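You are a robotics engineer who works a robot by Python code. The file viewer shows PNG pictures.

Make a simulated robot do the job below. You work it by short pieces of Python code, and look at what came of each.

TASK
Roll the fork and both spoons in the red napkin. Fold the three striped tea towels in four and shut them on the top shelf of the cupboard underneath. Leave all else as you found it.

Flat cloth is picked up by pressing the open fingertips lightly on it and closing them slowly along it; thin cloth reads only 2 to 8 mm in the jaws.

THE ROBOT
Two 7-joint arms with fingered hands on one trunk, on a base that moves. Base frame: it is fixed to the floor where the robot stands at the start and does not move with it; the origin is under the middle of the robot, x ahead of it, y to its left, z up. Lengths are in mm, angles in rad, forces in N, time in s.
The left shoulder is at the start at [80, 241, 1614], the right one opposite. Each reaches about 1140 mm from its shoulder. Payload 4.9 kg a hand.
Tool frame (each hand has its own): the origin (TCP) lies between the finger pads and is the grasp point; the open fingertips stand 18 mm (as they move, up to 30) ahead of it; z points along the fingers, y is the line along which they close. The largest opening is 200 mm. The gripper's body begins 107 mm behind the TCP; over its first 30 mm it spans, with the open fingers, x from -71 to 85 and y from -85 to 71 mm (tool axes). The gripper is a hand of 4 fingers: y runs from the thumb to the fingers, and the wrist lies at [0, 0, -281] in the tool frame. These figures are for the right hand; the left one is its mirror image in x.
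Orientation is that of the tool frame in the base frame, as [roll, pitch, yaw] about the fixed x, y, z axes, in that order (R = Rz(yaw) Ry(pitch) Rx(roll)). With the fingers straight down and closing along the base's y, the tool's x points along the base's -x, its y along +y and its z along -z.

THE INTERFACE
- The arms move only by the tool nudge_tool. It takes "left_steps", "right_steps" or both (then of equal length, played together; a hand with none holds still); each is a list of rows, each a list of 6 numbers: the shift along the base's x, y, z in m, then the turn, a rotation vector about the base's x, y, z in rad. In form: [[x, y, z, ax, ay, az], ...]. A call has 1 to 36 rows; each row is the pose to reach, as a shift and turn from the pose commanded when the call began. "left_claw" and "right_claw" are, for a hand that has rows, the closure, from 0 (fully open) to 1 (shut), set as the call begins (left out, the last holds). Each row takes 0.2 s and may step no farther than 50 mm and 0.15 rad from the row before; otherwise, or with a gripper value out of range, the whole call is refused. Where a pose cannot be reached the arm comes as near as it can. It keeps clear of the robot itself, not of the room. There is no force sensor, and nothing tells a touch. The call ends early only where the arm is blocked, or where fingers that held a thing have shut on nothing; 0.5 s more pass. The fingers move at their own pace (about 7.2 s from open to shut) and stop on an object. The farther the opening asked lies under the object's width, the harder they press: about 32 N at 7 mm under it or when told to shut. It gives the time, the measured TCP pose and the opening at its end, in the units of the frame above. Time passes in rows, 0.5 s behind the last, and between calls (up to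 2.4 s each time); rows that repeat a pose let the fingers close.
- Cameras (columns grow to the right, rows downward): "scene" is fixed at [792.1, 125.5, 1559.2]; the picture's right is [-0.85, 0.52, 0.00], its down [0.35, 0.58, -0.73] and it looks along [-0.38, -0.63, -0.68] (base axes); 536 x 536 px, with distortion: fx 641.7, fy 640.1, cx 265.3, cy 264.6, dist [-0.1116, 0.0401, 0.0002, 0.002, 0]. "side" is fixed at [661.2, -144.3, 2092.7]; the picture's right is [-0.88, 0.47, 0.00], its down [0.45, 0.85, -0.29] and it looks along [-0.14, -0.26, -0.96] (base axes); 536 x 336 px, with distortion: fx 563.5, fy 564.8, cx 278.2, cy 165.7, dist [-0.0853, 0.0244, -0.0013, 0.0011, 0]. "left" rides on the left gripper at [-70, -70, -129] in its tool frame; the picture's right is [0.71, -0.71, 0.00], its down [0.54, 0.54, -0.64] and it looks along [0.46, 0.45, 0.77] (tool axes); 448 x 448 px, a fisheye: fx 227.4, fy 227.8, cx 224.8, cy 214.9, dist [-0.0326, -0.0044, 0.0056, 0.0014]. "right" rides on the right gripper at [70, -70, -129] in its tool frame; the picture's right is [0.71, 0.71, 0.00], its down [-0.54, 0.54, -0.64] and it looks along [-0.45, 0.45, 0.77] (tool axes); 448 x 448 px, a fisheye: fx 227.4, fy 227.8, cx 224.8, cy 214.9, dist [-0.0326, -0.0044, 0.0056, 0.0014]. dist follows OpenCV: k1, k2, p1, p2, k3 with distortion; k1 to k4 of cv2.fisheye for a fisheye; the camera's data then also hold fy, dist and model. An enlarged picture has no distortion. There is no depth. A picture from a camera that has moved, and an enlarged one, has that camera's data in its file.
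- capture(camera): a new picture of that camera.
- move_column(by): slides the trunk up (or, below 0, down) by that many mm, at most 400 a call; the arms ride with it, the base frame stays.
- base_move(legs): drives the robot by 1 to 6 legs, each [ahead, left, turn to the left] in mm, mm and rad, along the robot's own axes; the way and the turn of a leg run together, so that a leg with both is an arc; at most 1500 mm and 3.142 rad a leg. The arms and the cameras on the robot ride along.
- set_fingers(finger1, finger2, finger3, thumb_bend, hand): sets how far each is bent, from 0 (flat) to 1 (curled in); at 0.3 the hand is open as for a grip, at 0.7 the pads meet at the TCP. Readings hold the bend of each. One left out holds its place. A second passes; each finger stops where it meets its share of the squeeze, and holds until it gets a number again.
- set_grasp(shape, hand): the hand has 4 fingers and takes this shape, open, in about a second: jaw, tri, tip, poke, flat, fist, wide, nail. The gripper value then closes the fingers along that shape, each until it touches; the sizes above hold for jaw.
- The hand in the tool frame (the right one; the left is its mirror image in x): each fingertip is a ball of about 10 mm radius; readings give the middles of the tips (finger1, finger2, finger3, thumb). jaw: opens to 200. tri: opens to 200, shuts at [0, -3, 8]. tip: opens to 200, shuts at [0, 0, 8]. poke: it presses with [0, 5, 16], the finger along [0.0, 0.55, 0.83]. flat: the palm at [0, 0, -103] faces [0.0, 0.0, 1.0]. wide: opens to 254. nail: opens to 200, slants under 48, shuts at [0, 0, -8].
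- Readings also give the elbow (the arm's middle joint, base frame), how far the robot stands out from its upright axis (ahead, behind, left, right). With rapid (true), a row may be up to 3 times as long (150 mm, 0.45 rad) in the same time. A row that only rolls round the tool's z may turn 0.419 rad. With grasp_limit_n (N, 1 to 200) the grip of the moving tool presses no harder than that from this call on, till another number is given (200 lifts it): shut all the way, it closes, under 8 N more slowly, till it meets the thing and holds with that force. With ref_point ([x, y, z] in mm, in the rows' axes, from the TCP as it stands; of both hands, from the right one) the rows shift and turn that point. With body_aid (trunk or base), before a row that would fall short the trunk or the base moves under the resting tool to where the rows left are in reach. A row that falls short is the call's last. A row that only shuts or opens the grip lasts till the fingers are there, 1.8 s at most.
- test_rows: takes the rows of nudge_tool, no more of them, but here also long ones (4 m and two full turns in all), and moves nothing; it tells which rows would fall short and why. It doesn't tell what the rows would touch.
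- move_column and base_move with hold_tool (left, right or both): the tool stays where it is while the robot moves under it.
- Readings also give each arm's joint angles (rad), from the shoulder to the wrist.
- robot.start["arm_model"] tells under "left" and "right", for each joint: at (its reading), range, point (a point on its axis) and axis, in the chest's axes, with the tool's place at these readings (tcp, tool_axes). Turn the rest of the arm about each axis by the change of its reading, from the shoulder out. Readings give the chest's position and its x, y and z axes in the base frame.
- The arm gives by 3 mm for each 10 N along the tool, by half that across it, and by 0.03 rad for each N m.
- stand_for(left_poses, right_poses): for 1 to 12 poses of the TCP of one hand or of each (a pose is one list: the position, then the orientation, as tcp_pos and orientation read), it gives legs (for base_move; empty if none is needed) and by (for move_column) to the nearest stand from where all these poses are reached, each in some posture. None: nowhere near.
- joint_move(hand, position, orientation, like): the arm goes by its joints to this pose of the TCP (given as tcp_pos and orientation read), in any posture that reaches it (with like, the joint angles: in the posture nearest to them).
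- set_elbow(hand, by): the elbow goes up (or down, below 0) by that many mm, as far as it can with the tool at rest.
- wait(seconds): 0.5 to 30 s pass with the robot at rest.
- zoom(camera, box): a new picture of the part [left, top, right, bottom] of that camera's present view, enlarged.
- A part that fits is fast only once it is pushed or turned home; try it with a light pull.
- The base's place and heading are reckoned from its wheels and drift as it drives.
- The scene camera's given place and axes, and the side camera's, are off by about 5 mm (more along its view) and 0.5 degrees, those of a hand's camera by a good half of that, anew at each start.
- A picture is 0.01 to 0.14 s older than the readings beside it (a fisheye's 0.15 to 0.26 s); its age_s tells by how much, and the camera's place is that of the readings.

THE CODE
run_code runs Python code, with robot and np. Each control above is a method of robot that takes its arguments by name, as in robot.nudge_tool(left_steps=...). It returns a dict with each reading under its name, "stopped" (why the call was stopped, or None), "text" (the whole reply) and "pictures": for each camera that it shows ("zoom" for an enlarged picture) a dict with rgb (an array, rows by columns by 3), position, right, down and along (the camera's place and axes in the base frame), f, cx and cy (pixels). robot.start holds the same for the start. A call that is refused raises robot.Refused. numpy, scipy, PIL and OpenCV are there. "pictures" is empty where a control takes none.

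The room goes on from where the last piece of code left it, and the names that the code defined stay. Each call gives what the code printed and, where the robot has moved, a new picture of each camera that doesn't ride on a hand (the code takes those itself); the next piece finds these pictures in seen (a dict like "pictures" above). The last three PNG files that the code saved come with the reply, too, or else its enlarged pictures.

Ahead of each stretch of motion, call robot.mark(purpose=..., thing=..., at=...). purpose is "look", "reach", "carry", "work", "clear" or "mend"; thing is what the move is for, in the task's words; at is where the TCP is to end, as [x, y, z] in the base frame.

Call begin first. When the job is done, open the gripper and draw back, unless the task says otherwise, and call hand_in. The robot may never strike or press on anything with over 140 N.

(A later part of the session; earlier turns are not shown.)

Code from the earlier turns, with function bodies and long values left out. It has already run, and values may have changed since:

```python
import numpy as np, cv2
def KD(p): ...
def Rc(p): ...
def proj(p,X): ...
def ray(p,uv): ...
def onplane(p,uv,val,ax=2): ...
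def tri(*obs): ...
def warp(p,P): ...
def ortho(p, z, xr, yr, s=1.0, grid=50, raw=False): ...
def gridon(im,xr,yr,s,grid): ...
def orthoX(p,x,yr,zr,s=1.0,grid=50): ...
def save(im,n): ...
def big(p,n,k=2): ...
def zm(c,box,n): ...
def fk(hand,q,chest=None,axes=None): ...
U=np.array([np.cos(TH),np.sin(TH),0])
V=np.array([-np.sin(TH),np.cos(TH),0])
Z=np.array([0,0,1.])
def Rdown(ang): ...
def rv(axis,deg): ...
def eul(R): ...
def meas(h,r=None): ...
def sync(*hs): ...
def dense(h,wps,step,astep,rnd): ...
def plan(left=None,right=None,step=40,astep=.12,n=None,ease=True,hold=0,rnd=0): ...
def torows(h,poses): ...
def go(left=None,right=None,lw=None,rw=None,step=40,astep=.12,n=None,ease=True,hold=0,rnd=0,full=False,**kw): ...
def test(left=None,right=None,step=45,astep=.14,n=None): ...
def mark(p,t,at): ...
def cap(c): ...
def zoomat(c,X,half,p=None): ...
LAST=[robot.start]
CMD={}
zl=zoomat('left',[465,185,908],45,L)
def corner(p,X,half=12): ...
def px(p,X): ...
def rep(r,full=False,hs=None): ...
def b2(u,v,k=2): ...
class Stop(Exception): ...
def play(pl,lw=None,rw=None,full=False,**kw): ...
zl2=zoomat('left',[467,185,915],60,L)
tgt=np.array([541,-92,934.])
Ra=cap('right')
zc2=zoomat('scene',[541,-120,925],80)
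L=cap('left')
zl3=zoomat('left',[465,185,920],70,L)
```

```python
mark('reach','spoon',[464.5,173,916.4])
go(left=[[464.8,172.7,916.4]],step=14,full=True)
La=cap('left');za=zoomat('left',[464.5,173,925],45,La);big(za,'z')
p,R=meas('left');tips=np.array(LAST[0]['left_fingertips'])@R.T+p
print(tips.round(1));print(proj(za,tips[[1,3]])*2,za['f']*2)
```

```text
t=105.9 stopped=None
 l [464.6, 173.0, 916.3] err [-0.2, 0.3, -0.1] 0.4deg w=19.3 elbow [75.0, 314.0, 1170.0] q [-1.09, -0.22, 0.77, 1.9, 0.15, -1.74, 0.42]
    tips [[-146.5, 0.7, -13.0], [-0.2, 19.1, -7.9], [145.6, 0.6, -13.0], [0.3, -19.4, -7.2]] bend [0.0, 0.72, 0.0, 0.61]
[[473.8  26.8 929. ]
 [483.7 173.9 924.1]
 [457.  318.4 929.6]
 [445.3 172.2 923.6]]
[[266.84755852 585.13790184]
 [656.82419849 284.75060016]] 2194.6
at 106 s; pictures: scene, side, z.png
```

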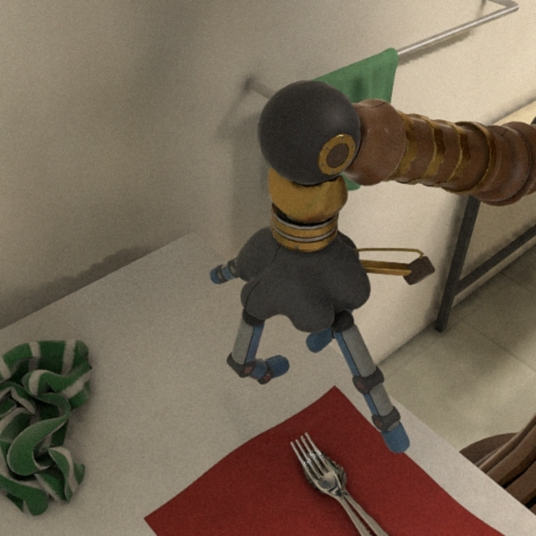

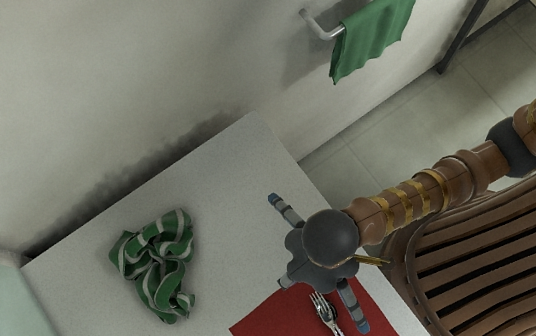

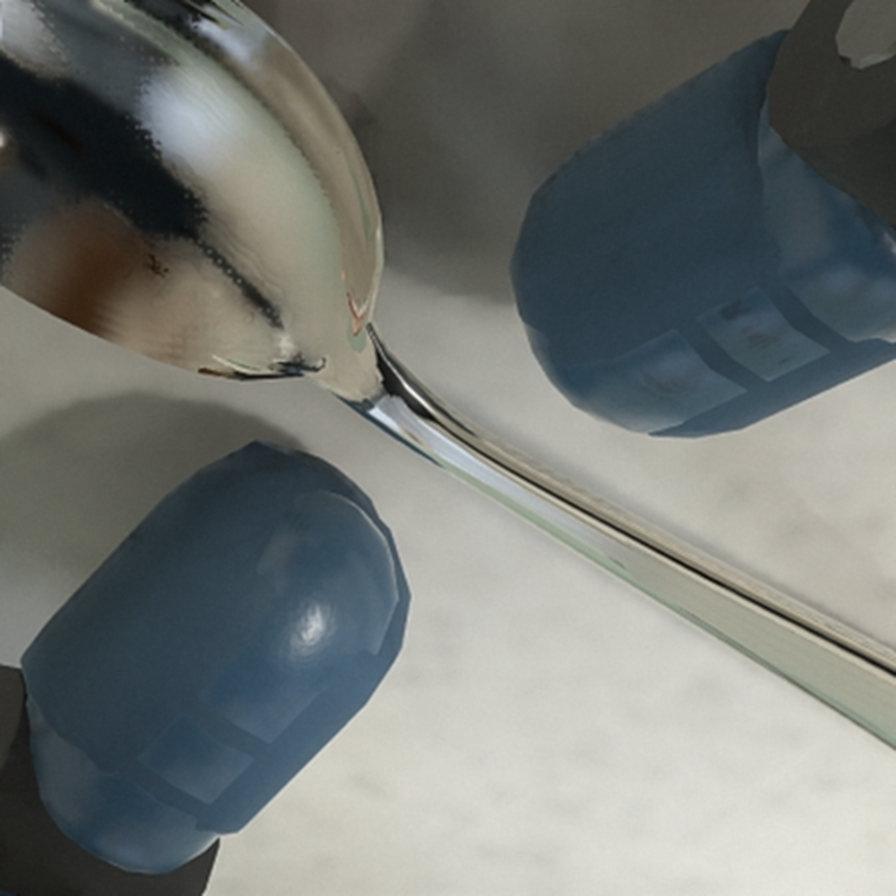

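```python
go(left=[CMD['left'][0]],lw=0,n=1,hold=0,grasp_limit_n=5,full=True)
w=LAST[0]['left_gripper_width']
if w>1.5:
    mark('carry','spoon',[464.8,172.7,946])
    go(left=[[464.8,172.7,946]],step=8,ease=False,full=True)
La=cap('left');big(La,'left');za=zoomat('left',LAST[0]['left_tcp_pos'],45,La);big(za,'z')
```

```text
t=107.4 stopped=None
 l [464.6, 173.0, 916.4] err [-0.2, 0.3, 0.0] 0.4deg w=1.1 elbow [75.0, 314.0, 1170.0] q [-1.09, -0.22, 0.77, 1.9, 0.15, -1.74, 0.42]
    tips [[-134.7, 0.1, -4.1], [-0.5, 10.7, -8.1], [135.4, 0.2, -4.3], [0.2, -9.2, -7.5]] bend [0.13, 0.74, 0.13, 0.65]
at 108 s; pictures: scene, side, left.png, z.png
```

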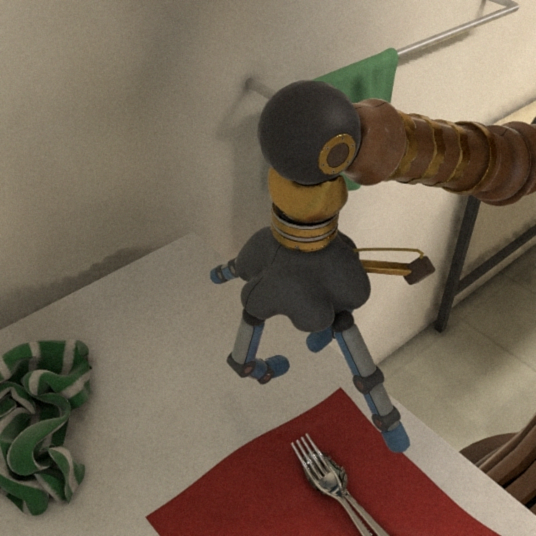

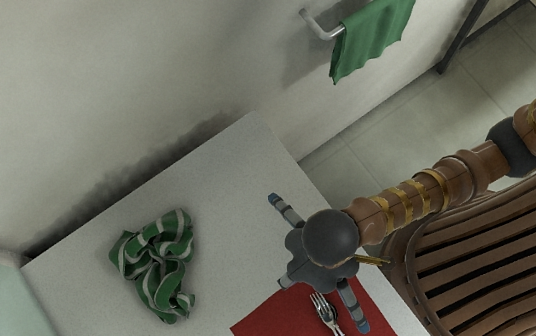

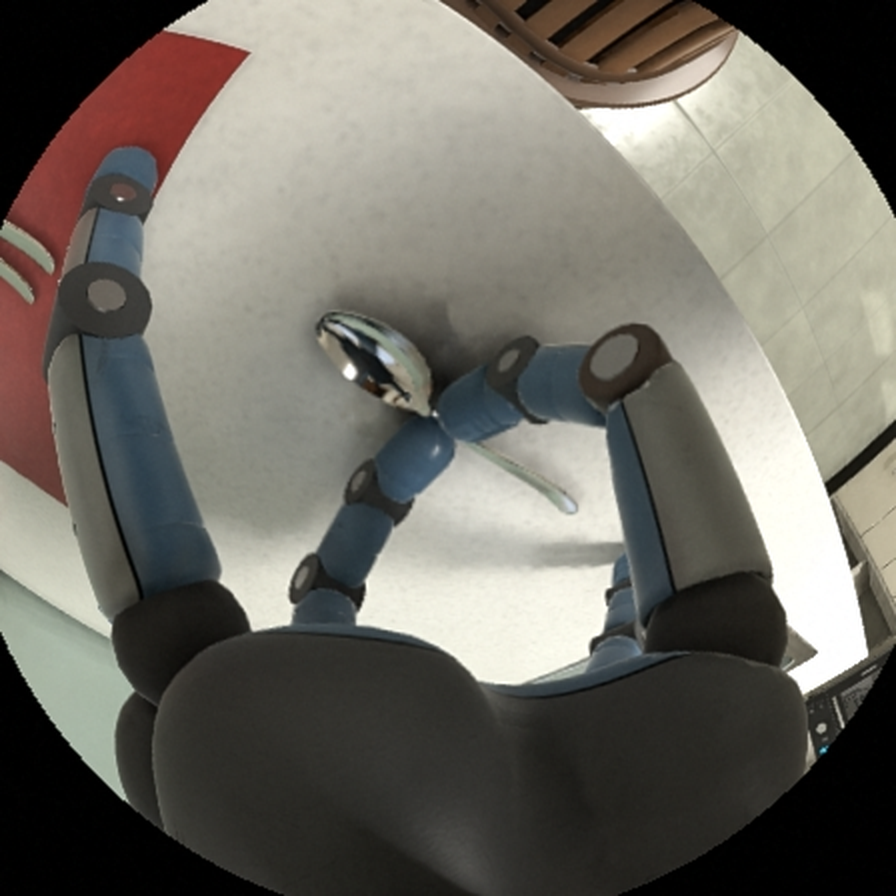

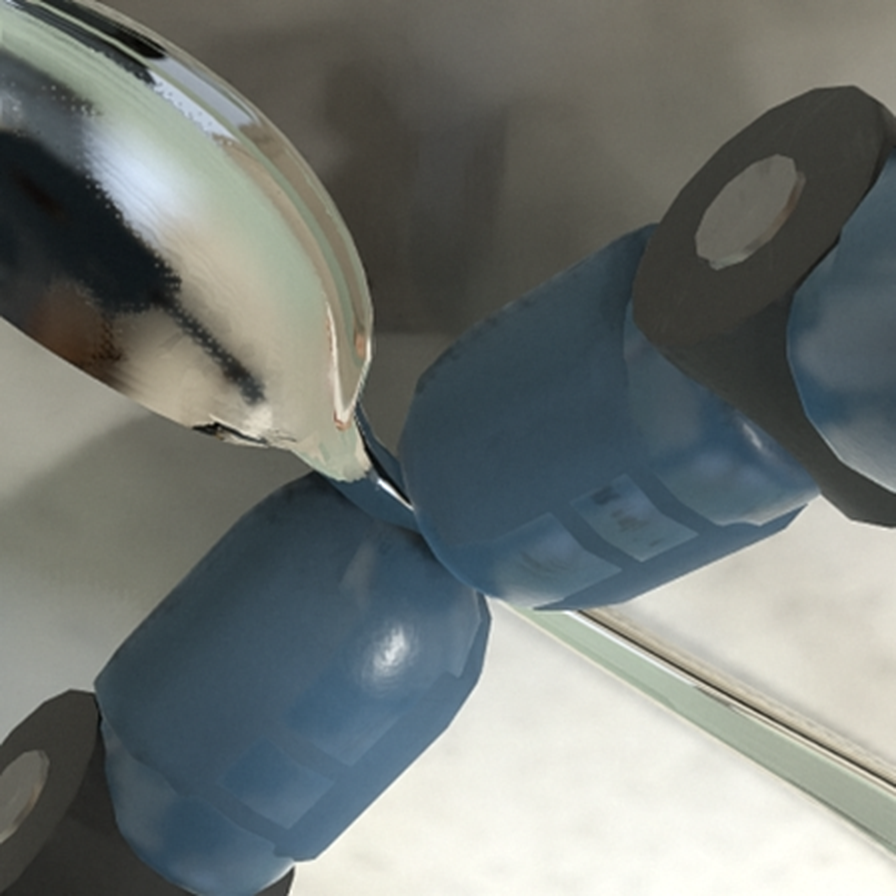

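```python
mark('carry','spoon',[464.8,172.7,946])
try: go(left=[[464.8,172.7,946]],step=8,ease=False,full=True)
except Stop as e: print(e)
La=cap('left');big(La,'left');za=zoomat('left',LAST[0]['left_tcp_pos'],45,La);big(za,'z')
```

```text
t=109.0 stopped=None
 l [464.4, 172.7, 946.1] err [-0.4, 0.0, 0.1] 0.4deg w=1.1 elbow [76.0, 310.0, 1170.0] q [-1.08, -0.21, 0.77, 1.96, 0.15, -1.82, 0.41]
    tips [[-120.8, -0.2, 3.1], [-0.5, 10.7, -8.1], [121.3, 0.0, 2.9], [0.2, -9.2, -7.5]] bend [0.22, 0.74, 0.22, 0.65]
at 109 s; pictures: scene, side, left.png, z.png
```

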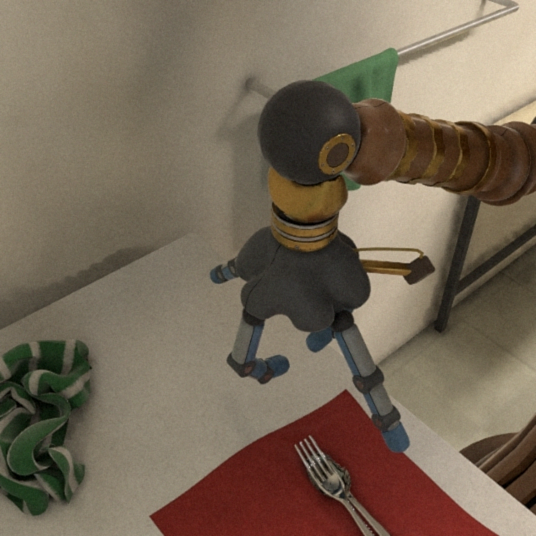

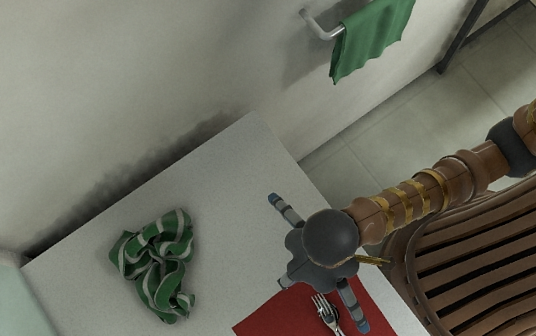

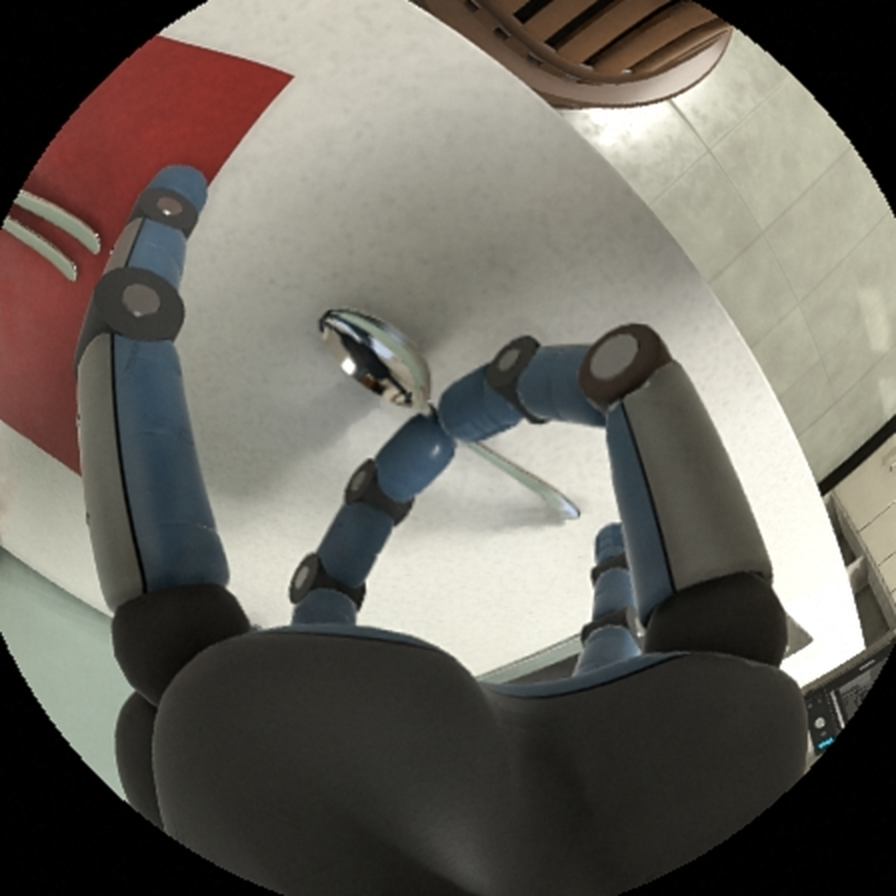

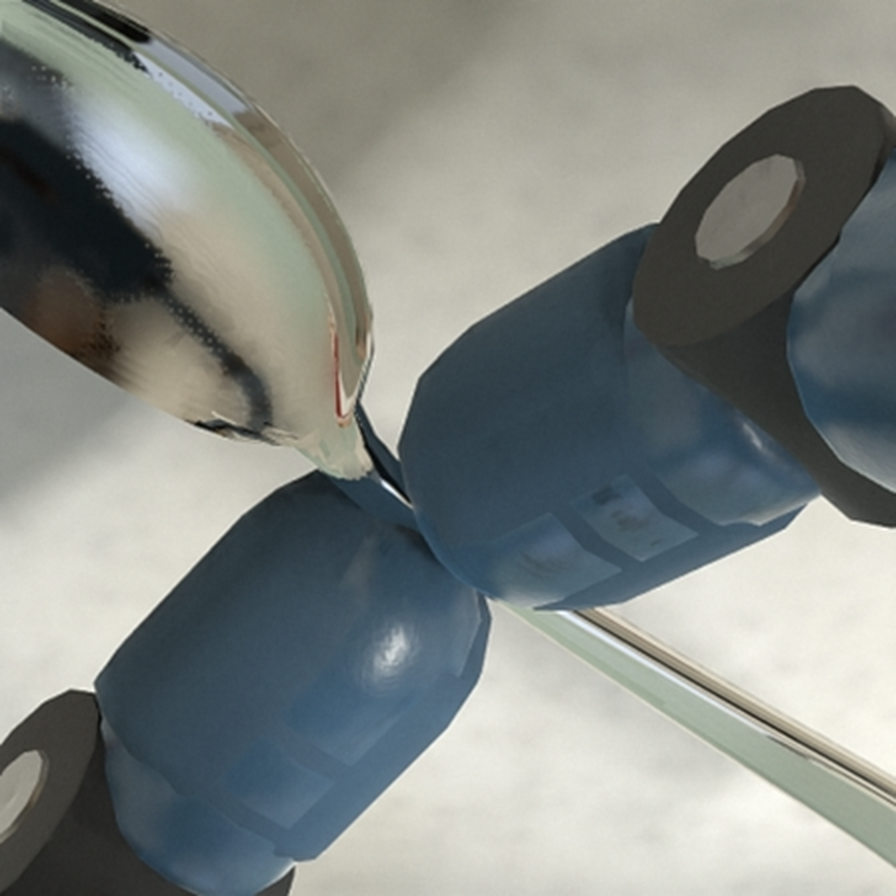

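```python
Ra=cap('right');za=zoomat('right',[540,-90,920],85,Ra)
save(ortho(za,920,(470,610),(-230,60),3.6,20),'o1');print(Ra['position'])
save(ortho(Ra,913,(400,770),(-280,120),2.4,50),'o2')
```

```text
[ 452.5 -168.8 1148.3]
at 109 s; pictures: o1.png, o2.png
```

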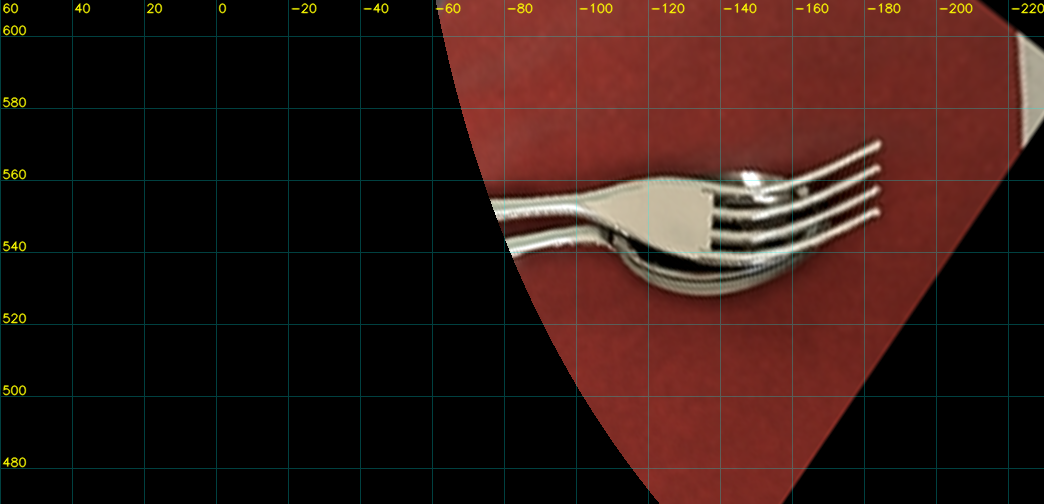

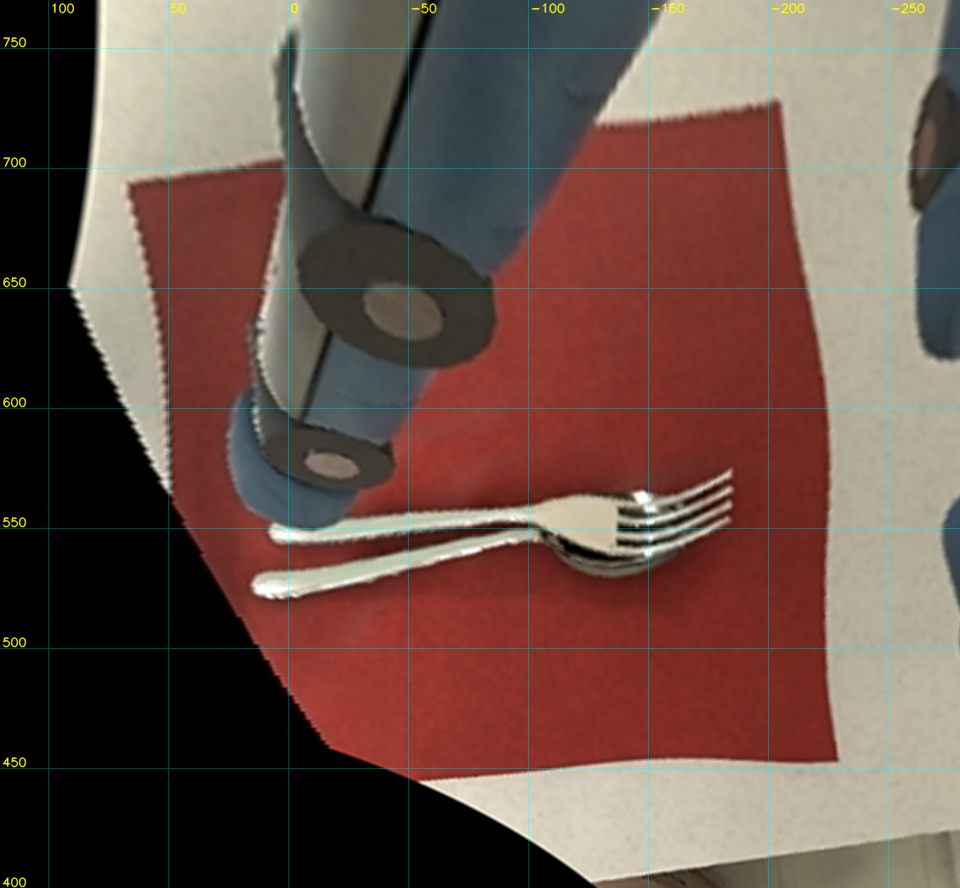

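```python
tgt=np.array([544.3,-93,935.])
mark('carry','spoon',tgt)
pl=[([475,150,966],Rdown(3.3)),([540,-75,966],Rdown(4)),(tgt+[0,0,12],Rdown(4))]
pr=[([530,-400,1000],Rdown(8))]
test(pl,pr)
go(pl,pr,step=32,rnd=1,full=True)
La=cap('left');big(La,'left')
zc2=zoomat('scene',[541,-120,935],80);big(zc2,'z2',1)
```

```text
every row is in reach
left fingertips at the last pose, as now bent (base frame): [[552.0, -213.0, 943.0], [555.0, -92.0, 955.0], [536.0, 29.0, 944.0], [535.0, -93.0, 955.0]]
right fingertips at the last pose, as now bent (base frame): [[510.0, -256.0, 1013.0], [555.0, -397.0, 1008.0], [550.0, -545.0, 1014.0], [505.0, -404.0, 1008.0]]
t=112.3 stopped=None
 l [544.0, -93.1, 947.0] err [-0.3, -0.1, 0.0] 0.5deg w=1.1 elbow [172.0, 97.0, 1199.0] q [-1.16, 0.32, 0.69, 1.5, -0.21, -1.74, 0.52]
    tips [[-120.8, -0.2, 3.1], [-0.5, 10.7, -8.1], [121.0, -0.2, 4.0], [0.2, -9.2, -7.5]] bend [0.22, 0.74, 0.22, 0.65]
 r [530.4, -400.6, 999.7] err [0.4, -0.6, -0.3] 0.4deg w=29.6 elbow [163.0, -232.0, 1173.0] q [-0.52, 0.12, 0.93, 1.87, -0.1, -1.94, -0.59]
    tips [[146.0, -0.3, -13.1], [0.0, 24.9, -8.1], [-145.9, 0.7, -14.1], [-0.3, -24.5, -8.4]] bend [0.0, 0.7, 0.0, 0.59]
at 112 s; pictures: scene, side, left.png, z2.png
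```

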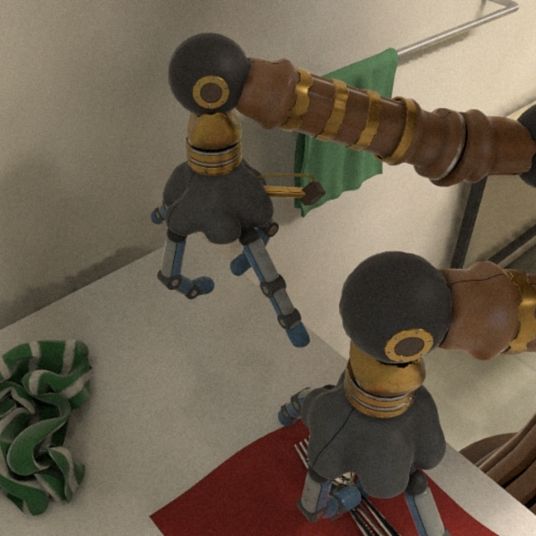

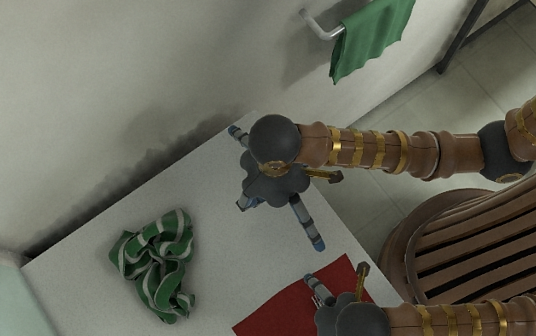

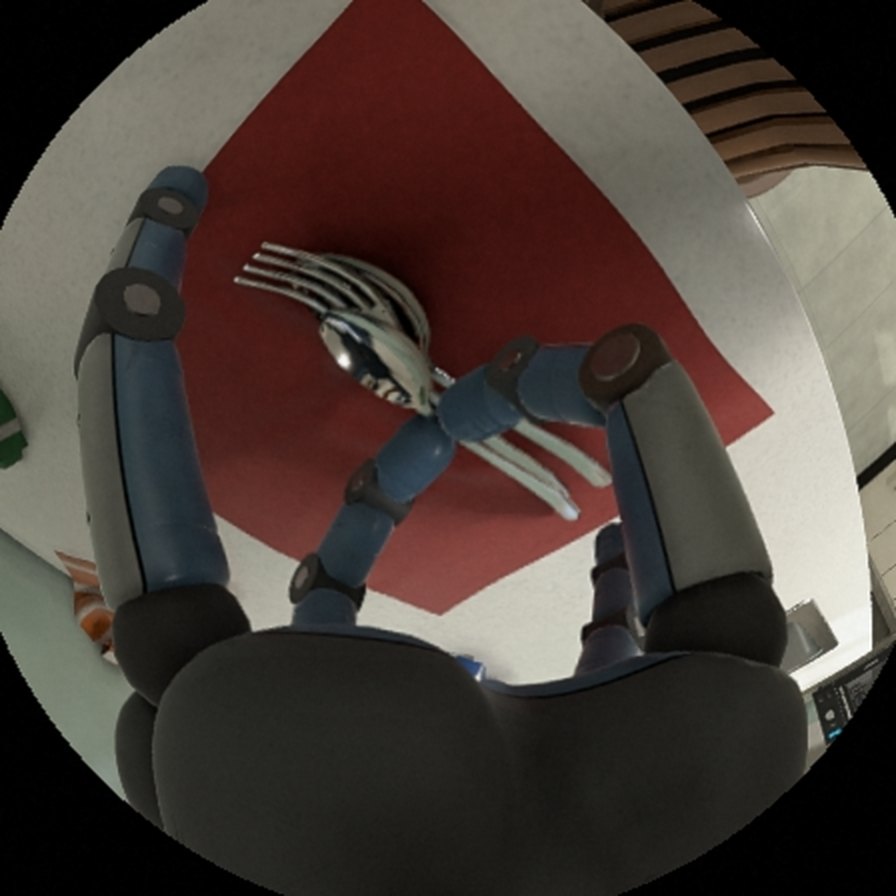

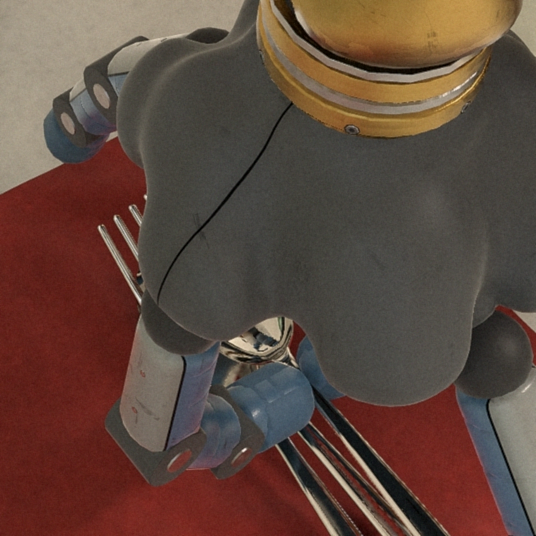

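```python
print('spoon end',onplane(La,b2(606,480),916),'fork end',onplane(La,b2(570,515),916))
print('tines',tri((La,b2(262,245)),(za,px(za,[551,-184,920]))),tri((La,b2(235,281)),(za,px(za,[570,-184.5,920]))))
print('napkin',onplane(La,[b2(774,412),b2(441,613)],912.5))
```

```text
spoon end [526.94408232  13.91225813 916.        ] fork end [556.70043491  25.49566628 916.        ]
tines (array([ 523.8, -177.6,  984.2]), [2.2, 2.2]) (array([ 545. , -178.8,  969. ]), [2.4, 2.4])
napkin [[423.92122476  44.79788981 912.5       ]
 [695.8943855   70.25990531 912.5       ]]
at 112 s; pictures: none, as the robot has not moved
```

```python
mark('carry','spoon',[545,-93,935])
go(left=[[545,-93,935]],step=6,ease=False)
mark('clear','spoon',[500,40,1010])
go(left=[CMD['left'][0]],lw=30,n=1,hold=1)
go(left=[[545,-93,970],([500,40,1010],Rdown(8))],step=30,rnd=1)
La=cap('left');big(La,'left')
zc2=zoomat('scene',[541,-120,925],80);big(zc2,'z2',1)
```

```text
t=113.4 stopped=None
 l [544.7, -92.9, 934.5] err [-0.3, 0.1, -0.5] 0.5deg w=1.1 elbow [173.0, 98.0, 1198.0] q [-1.15, 0.31, 0.69, 1.47, -0.21, -1.71, 0.52]
t=115.3 stopped=None
 l [544.7, -92.9, 934.6] err [-0.3, 0.1, -0.4] 0.5deg w=30.2 elbow [173.0, 98.0, 1198.0] q [-1.15, 0.31, 0.69, 1.47, -0.21, -1.71, 0.52]
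t=117.4 stopped=None
 l [500.2, 40.4, 1010.1] err [0.2, 0.4, 0.1] 0.3deg w=30.4 elbow [132.0, 195.0, 1170.0] q [-1.13, 0.07, 0.72, 1.92, -0.05, -1.97, 0.53]
at 117 s; pictures: scene, side, left.png, z2.png
```

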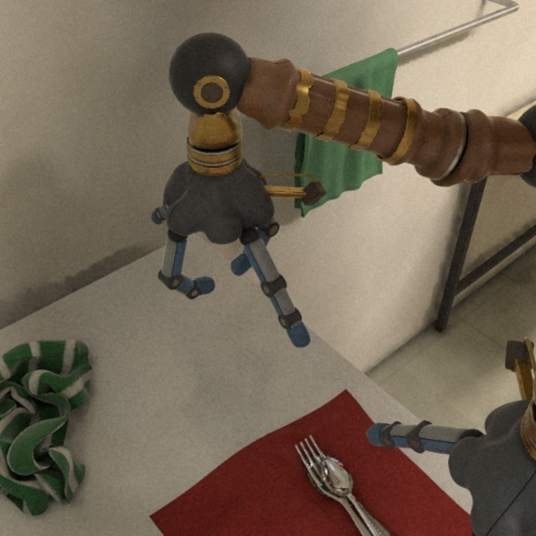

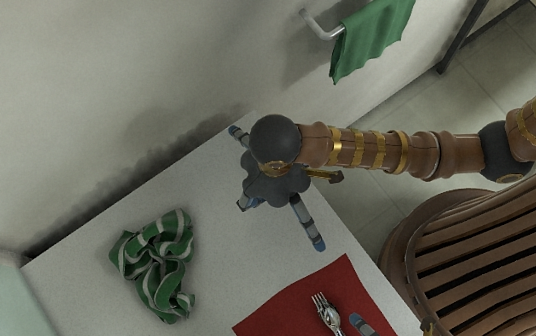

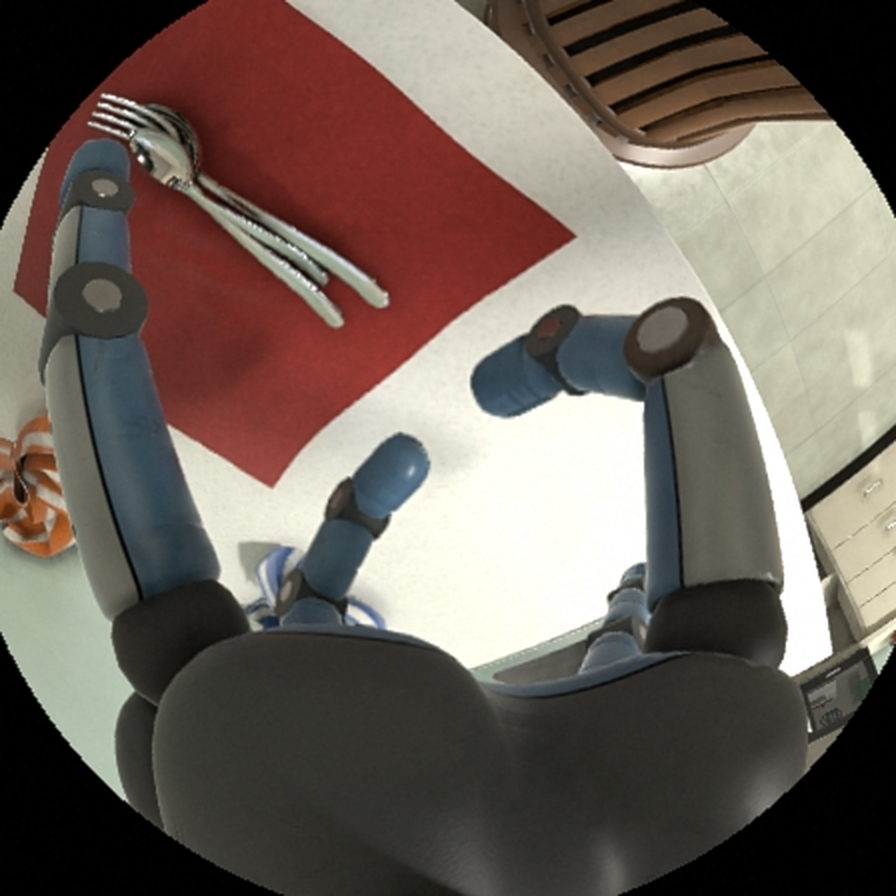

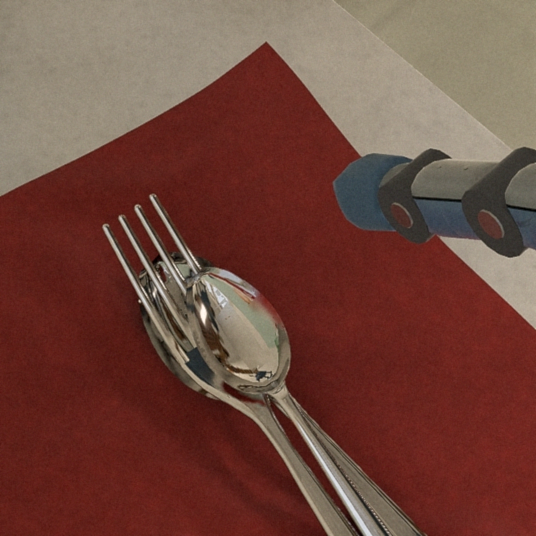

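```python
O=np.array([0,0,0.])
def W(u,v,z): return U*u+V*v+Z*z
def UV(p): 
    p=np.asarray(p,float);return np.round(np.stack([p@U,p@V,p[...,2]],-1),1)
def orthoC(p,z,ur,vr,s=1.0,grid=50,raw=False):
    us=np.arange(ur[1],ur[0],-1/s); vs=np.arange(vr[1],vr[0],-1/s)
    Vv,Uu=np.meshgrid(vs,us)
    im=warp(p,Uu[...,None]*U+Vv[...,None]*V+Z*z)
    return im if raw else gridon(im,ur,vr,s,grid)
save(orthoC(La,913,(360,760),(-340,60),2.4,50),'o1')
save(orthoC(cap('side'),913,(360,760),(-340,60),2.4,50),'o2')
print(UV(onplane(La,[b2(578,236),b2(273,488),b2(13,289)],913)))
```

```text
[[ 425.9  -10.6  913. ]
 [ 701.8  -22.6  913. ]
 [ 698.  -299.8  913. ]]
at 117 s; pictures: o1.png, o2.png
```

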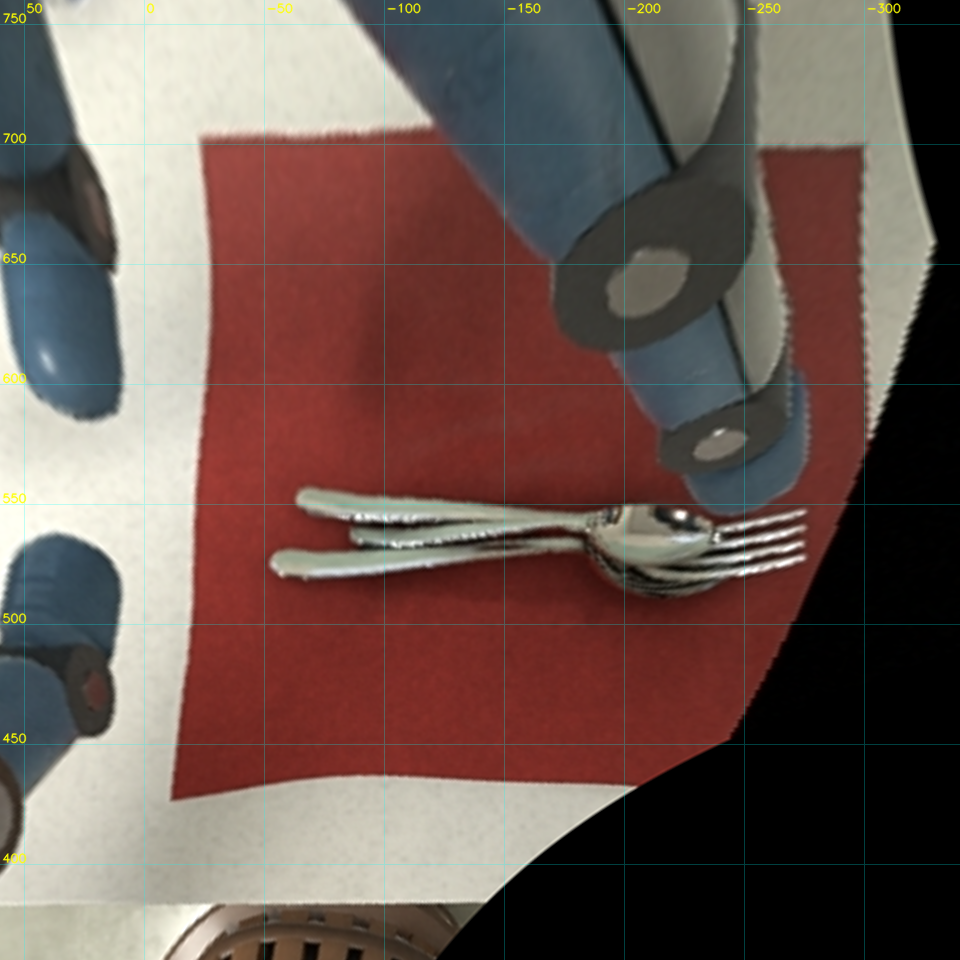

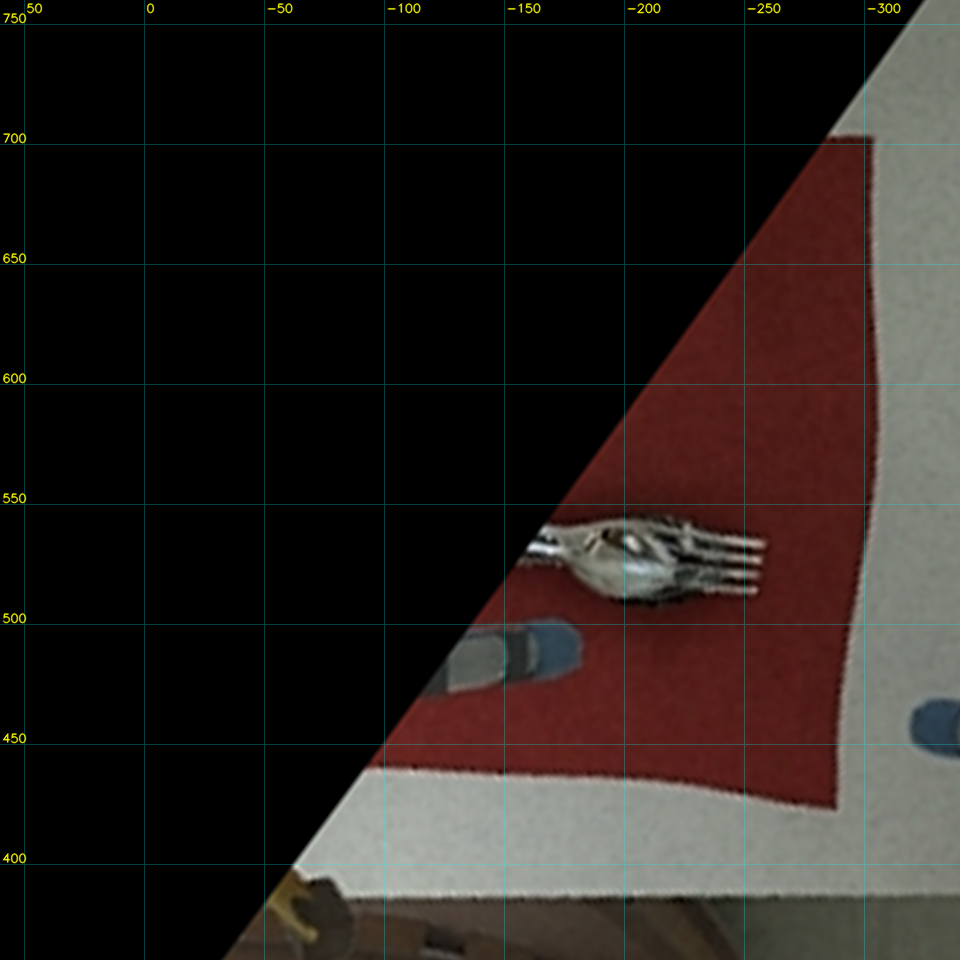

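```python
RL=Rdown(-37);RR=Rdown(53)
tl=rv(V,25)
pl=[(W(432,-42,960),RL),W(432,-42,929),W(447,-56,929),W(470,-58,975),(W(560,-58,960),tl@RL)]
pr=[(W(427,-259,960),RR),W(427,-259,929),W(442,-245,929),W(470,-243,975),(W(560,-243,960),tl@RR)]
for k in (2,3,5): test(pl[:k],pr[:k])
```

```text
every row is in reach
left fingertips at the last pose, as now bent (base frame): [[345.0, -98.0, 942.0], [452.0, 4.0, 937.0], [521.0, 134.0, 941.0], [414.0, 33.0, 937.0]]
right fingertips at the last pose, as now bent (base frame): [[342.0, -109.0, 942.0], [474.0, -177.0, 937.0], [575.0, -285.0, 943.0], [444.0, -217.0, 937.0]]
every row is in reach
left fingertips at the last pose, as now bent (base frame): [[362.0, -110.0, 942.0], [469.0, -7.0, 937.0], [537.0, 123.0, 941.0], [431.0, 21.0, 937.0]]
right fingertips at the last pose, as now bent (base frame): [[355.0, -93.0, 942.0], [487.0, -161.0, 937.0], [588.0, -269.0, 943.0], [457.0, -201.0, 937.0]]
every row is in reach
left fingertips at the last pose, as now bent (base frame): [[489.0, -94.0, 1015.0], [583.0, 6.0, 960.0], [645.0, 136.0, 928.0], [548.0, 36.0, 974.0]]
right fingertips at the last pose, as now bent (base frame): [[487.0, -73.0, 1016.0], [605.0, -143.0, 960.0], [701.0, -251.0, 929.0], [578.0, -182.0, 975.0]]
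at 117 s; pictures: scene, side
```

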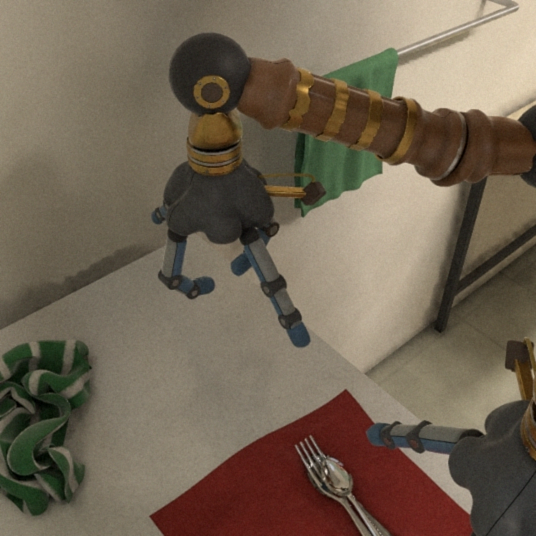

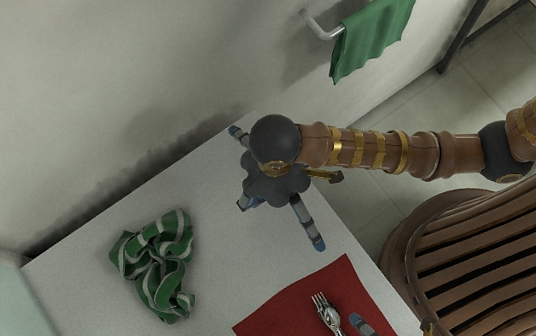

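```python
mark('reach','red napkin',W(427,-259,929))
rep(robot.set_grasp(shape='jaw',hand='left'));rep(robot.set_grasp(shape='jaw',hand='right'))
go([(W(432,-42,955),RL)],[(W(427,-259,955),RR)],lw=46,rw=46,n=13)
go([W(432,-42,928.7)],[W(427,-259,928.7)],step=9,full=True)
La=cap('left');big(La,'left');Ra=cap('right');big(Ra,'right')
```

```text
t=118.3 stopped=None
 l [500.1, 40.0, 1010.0] err [0.1, 0.0, 0.0] 0.3deg w=193.8 elbow [132.0, 194.0, 1170.0] q [-1.13, 0.08, 0.72, 1.91, -0.06, -1.97, 0.53]
t=119.2 stopped=None
 l [500.2, 40.0, 1010.1] err [0.2, 0.0, 0.1] 0.3deg w=199.5 elbow [132.0, 194.0, 1170.0] q [-1.13, 0.08, 0.72, 1.91, -0.06, -1.97, 0.53]
t=122.3 stopped=None
 l [433.6, 19.2, 954.8] err [-0.0, 0.7, -0.2] 0.2deg w=49.6 elbow [101.0, 261.0, 1166.0] q [-1.3, -0.1, 0.68, 1.92, 0.06, -1.84, -0.01]
 r [458.4, -197.2, 955.2] err [-0.5, -0.1, 0.2] 0.2deg w=48.3 elbow [59.0, -301.0, 1169.0] q [-0.85, -0.21, 0.62, 2.0, 0.12, -1.83, -0.65]
t=123.7 stopped=None
 l [433.7, 19.3, 929.4] err [0.1, 0.8, 0.7] 0.1deg w=47.5 elbow [100.0, 264.0, 1166.0] q [-1.29, -0.11, 0.66, 1.87, 0.07, -1.78, -0.0]
    tips [[-32.3, 0.0, 8.1], [-0.4, 32.0, 7.5], [32.0, -0.6, 8.5], [0.5, -33.0, 7.7]] bend [0.61, 0.61, 0.61, 0.6]
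 r [458.3, -196.9, 929.3] err [-0.6, 0.2, 0.6] 0.2deg w=45.4 elbow [57.0, -303.0, 1170.0] q [-0.84, -0.22, 0.61, 1.95, 0.13, -1.77, -0.65]
    tips [[32.0, -0.2, 7.9], [0.0, 33.4, 8.2], [-32.9, -0.1, 8.1], [-0.5, -31.8, 8.6]] bend [0.61, 0.61, 0.61, 0.61]
at 124 s; pictures: scene, side, left.png, right.png
```

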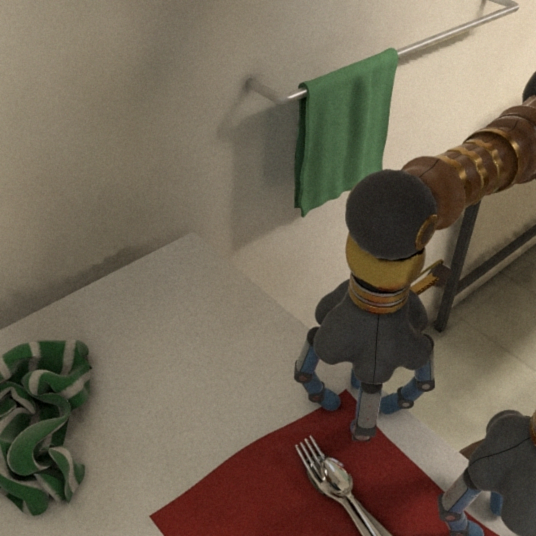

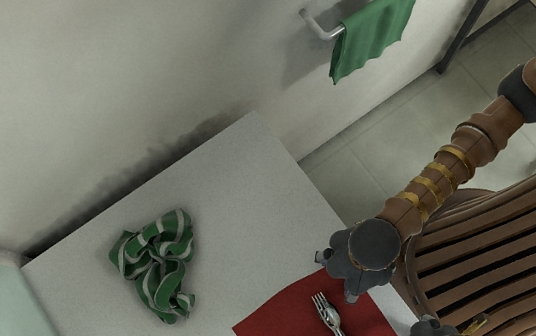

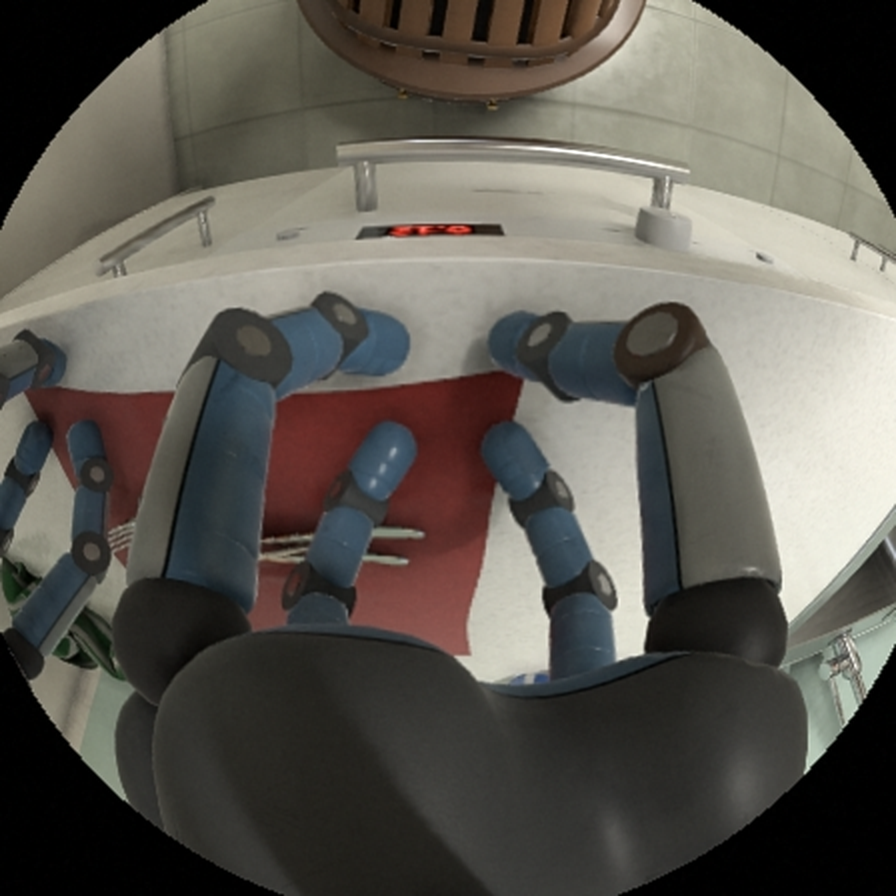

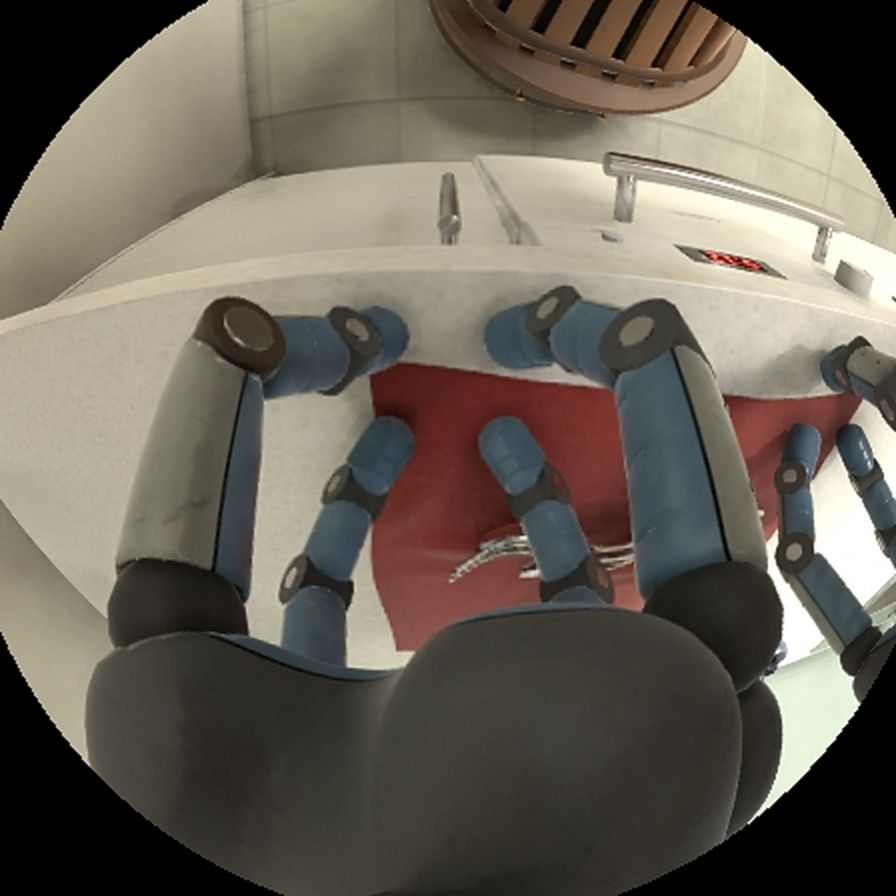

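```python
Lh,Rh=La,Ra
zh1=robot.zoom(camera='right',box=[190,60,290,160])['pictures']['zoom'];zh2=robot.zoom(camera='left',box=[30,70,130,170])['pictures']['zoom']
mark('reach','red napkin',W(442,-245,928))
for w,f in ((32,.33),(18,.66),(0,1)):
    go([W(432+15*f,-42-14*f,927.8)],[W(427+15*f,-259+14*f,927.8)],lw=w,rw=w,n=2,ease=False,hold=(3 if w==0 else 0),grasp_limit_n=25,full=(w==0))
La=cap('left');za=zoomat('left',LAST[0]['left_tcp_pos'],90,La);big(za,'left')
Ra=cap('right');zb=zoomat('right',LAST[0]['right_tcp_pos'],90,Ra);big(zb,'right')
zc2=zoomat('scene',LAST[0]['right_tcp_pos'],80);big(zc2,'z2',1)
```

```text
t=124.5 stopped=None
 l [438.8, 14.9, 927.9] err [-0.4, 0.3, 0.1] 0.2deg w=37.0 elbow [102.0, 256.0, 1165.0] q [-1.28, -0.09, 0.67, 1.85, 0.06, -1.78, -0.02]
 r [463.3, -191.6, 928.6] err [0.2, 0.2, 0.8] 0.1deg w=35.5 elbow [62.0, -298.0, 1169.0] q [-0.85, -0.2, 0.61, 1.94, 0.12, -1.77, -0.65]
t=126.2 stopped=None
 l [443.7, 10.4, 928.1] err [-1.0, -0.4, 0.3] 0.2deg w=25.8 elbow [105.0, 248.0, 1166.0] q [-1.28, -0.07, 0.67, 1.83, 0.04, -1.78, -0.03]
 r [467.1, -186.4, 928.8] err [-0.3, 0.1, 1.0] 0.2deg w=18.7 elbow [65.0, -293.0, 1168.0] q [-0.85, -0.18, 0.61, 1.93, 0.11, -1.77, -0.65]
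t=127.7 stopped=None
 l [449.8, 6.7, 927.3] err [-0.6, -0.1, -0.5] 0.2deg w=25.0 elbow [108.0, 239.0, 1166.0] q [-1.27, -0.05, 0.68, 1.82, 0.03, -1.78, -0.04]
    tips [[-8.9, -0.3, 1.3], [-0.4, 10.1, 0.5], [10.0, -3.1, 1.8], [0.2, -13.3, 2.7]] bend [0.72, 0.72, 0.72, 0.66]
 r [471.7, -180.3, 933.3] err [-0.1, 0.8, 5.5] 0.3deg w=0.0 elbow [71.0, -287.0, 1167.0] q [-0.85, -0.17, 0.61, 1.92, 0.1, -1.78, -0.65]
    tips [[9.7, -0.7, 13.4], [0.2, 9.4, 13.1], [-9.3, -0.1, 12.4], [0.0, -10.5, 11.7]] bend [0.67, 0.66, 0.66, 0.7]
at 128 s; pictures: scene, side, left.png, right.png, z2.png
```

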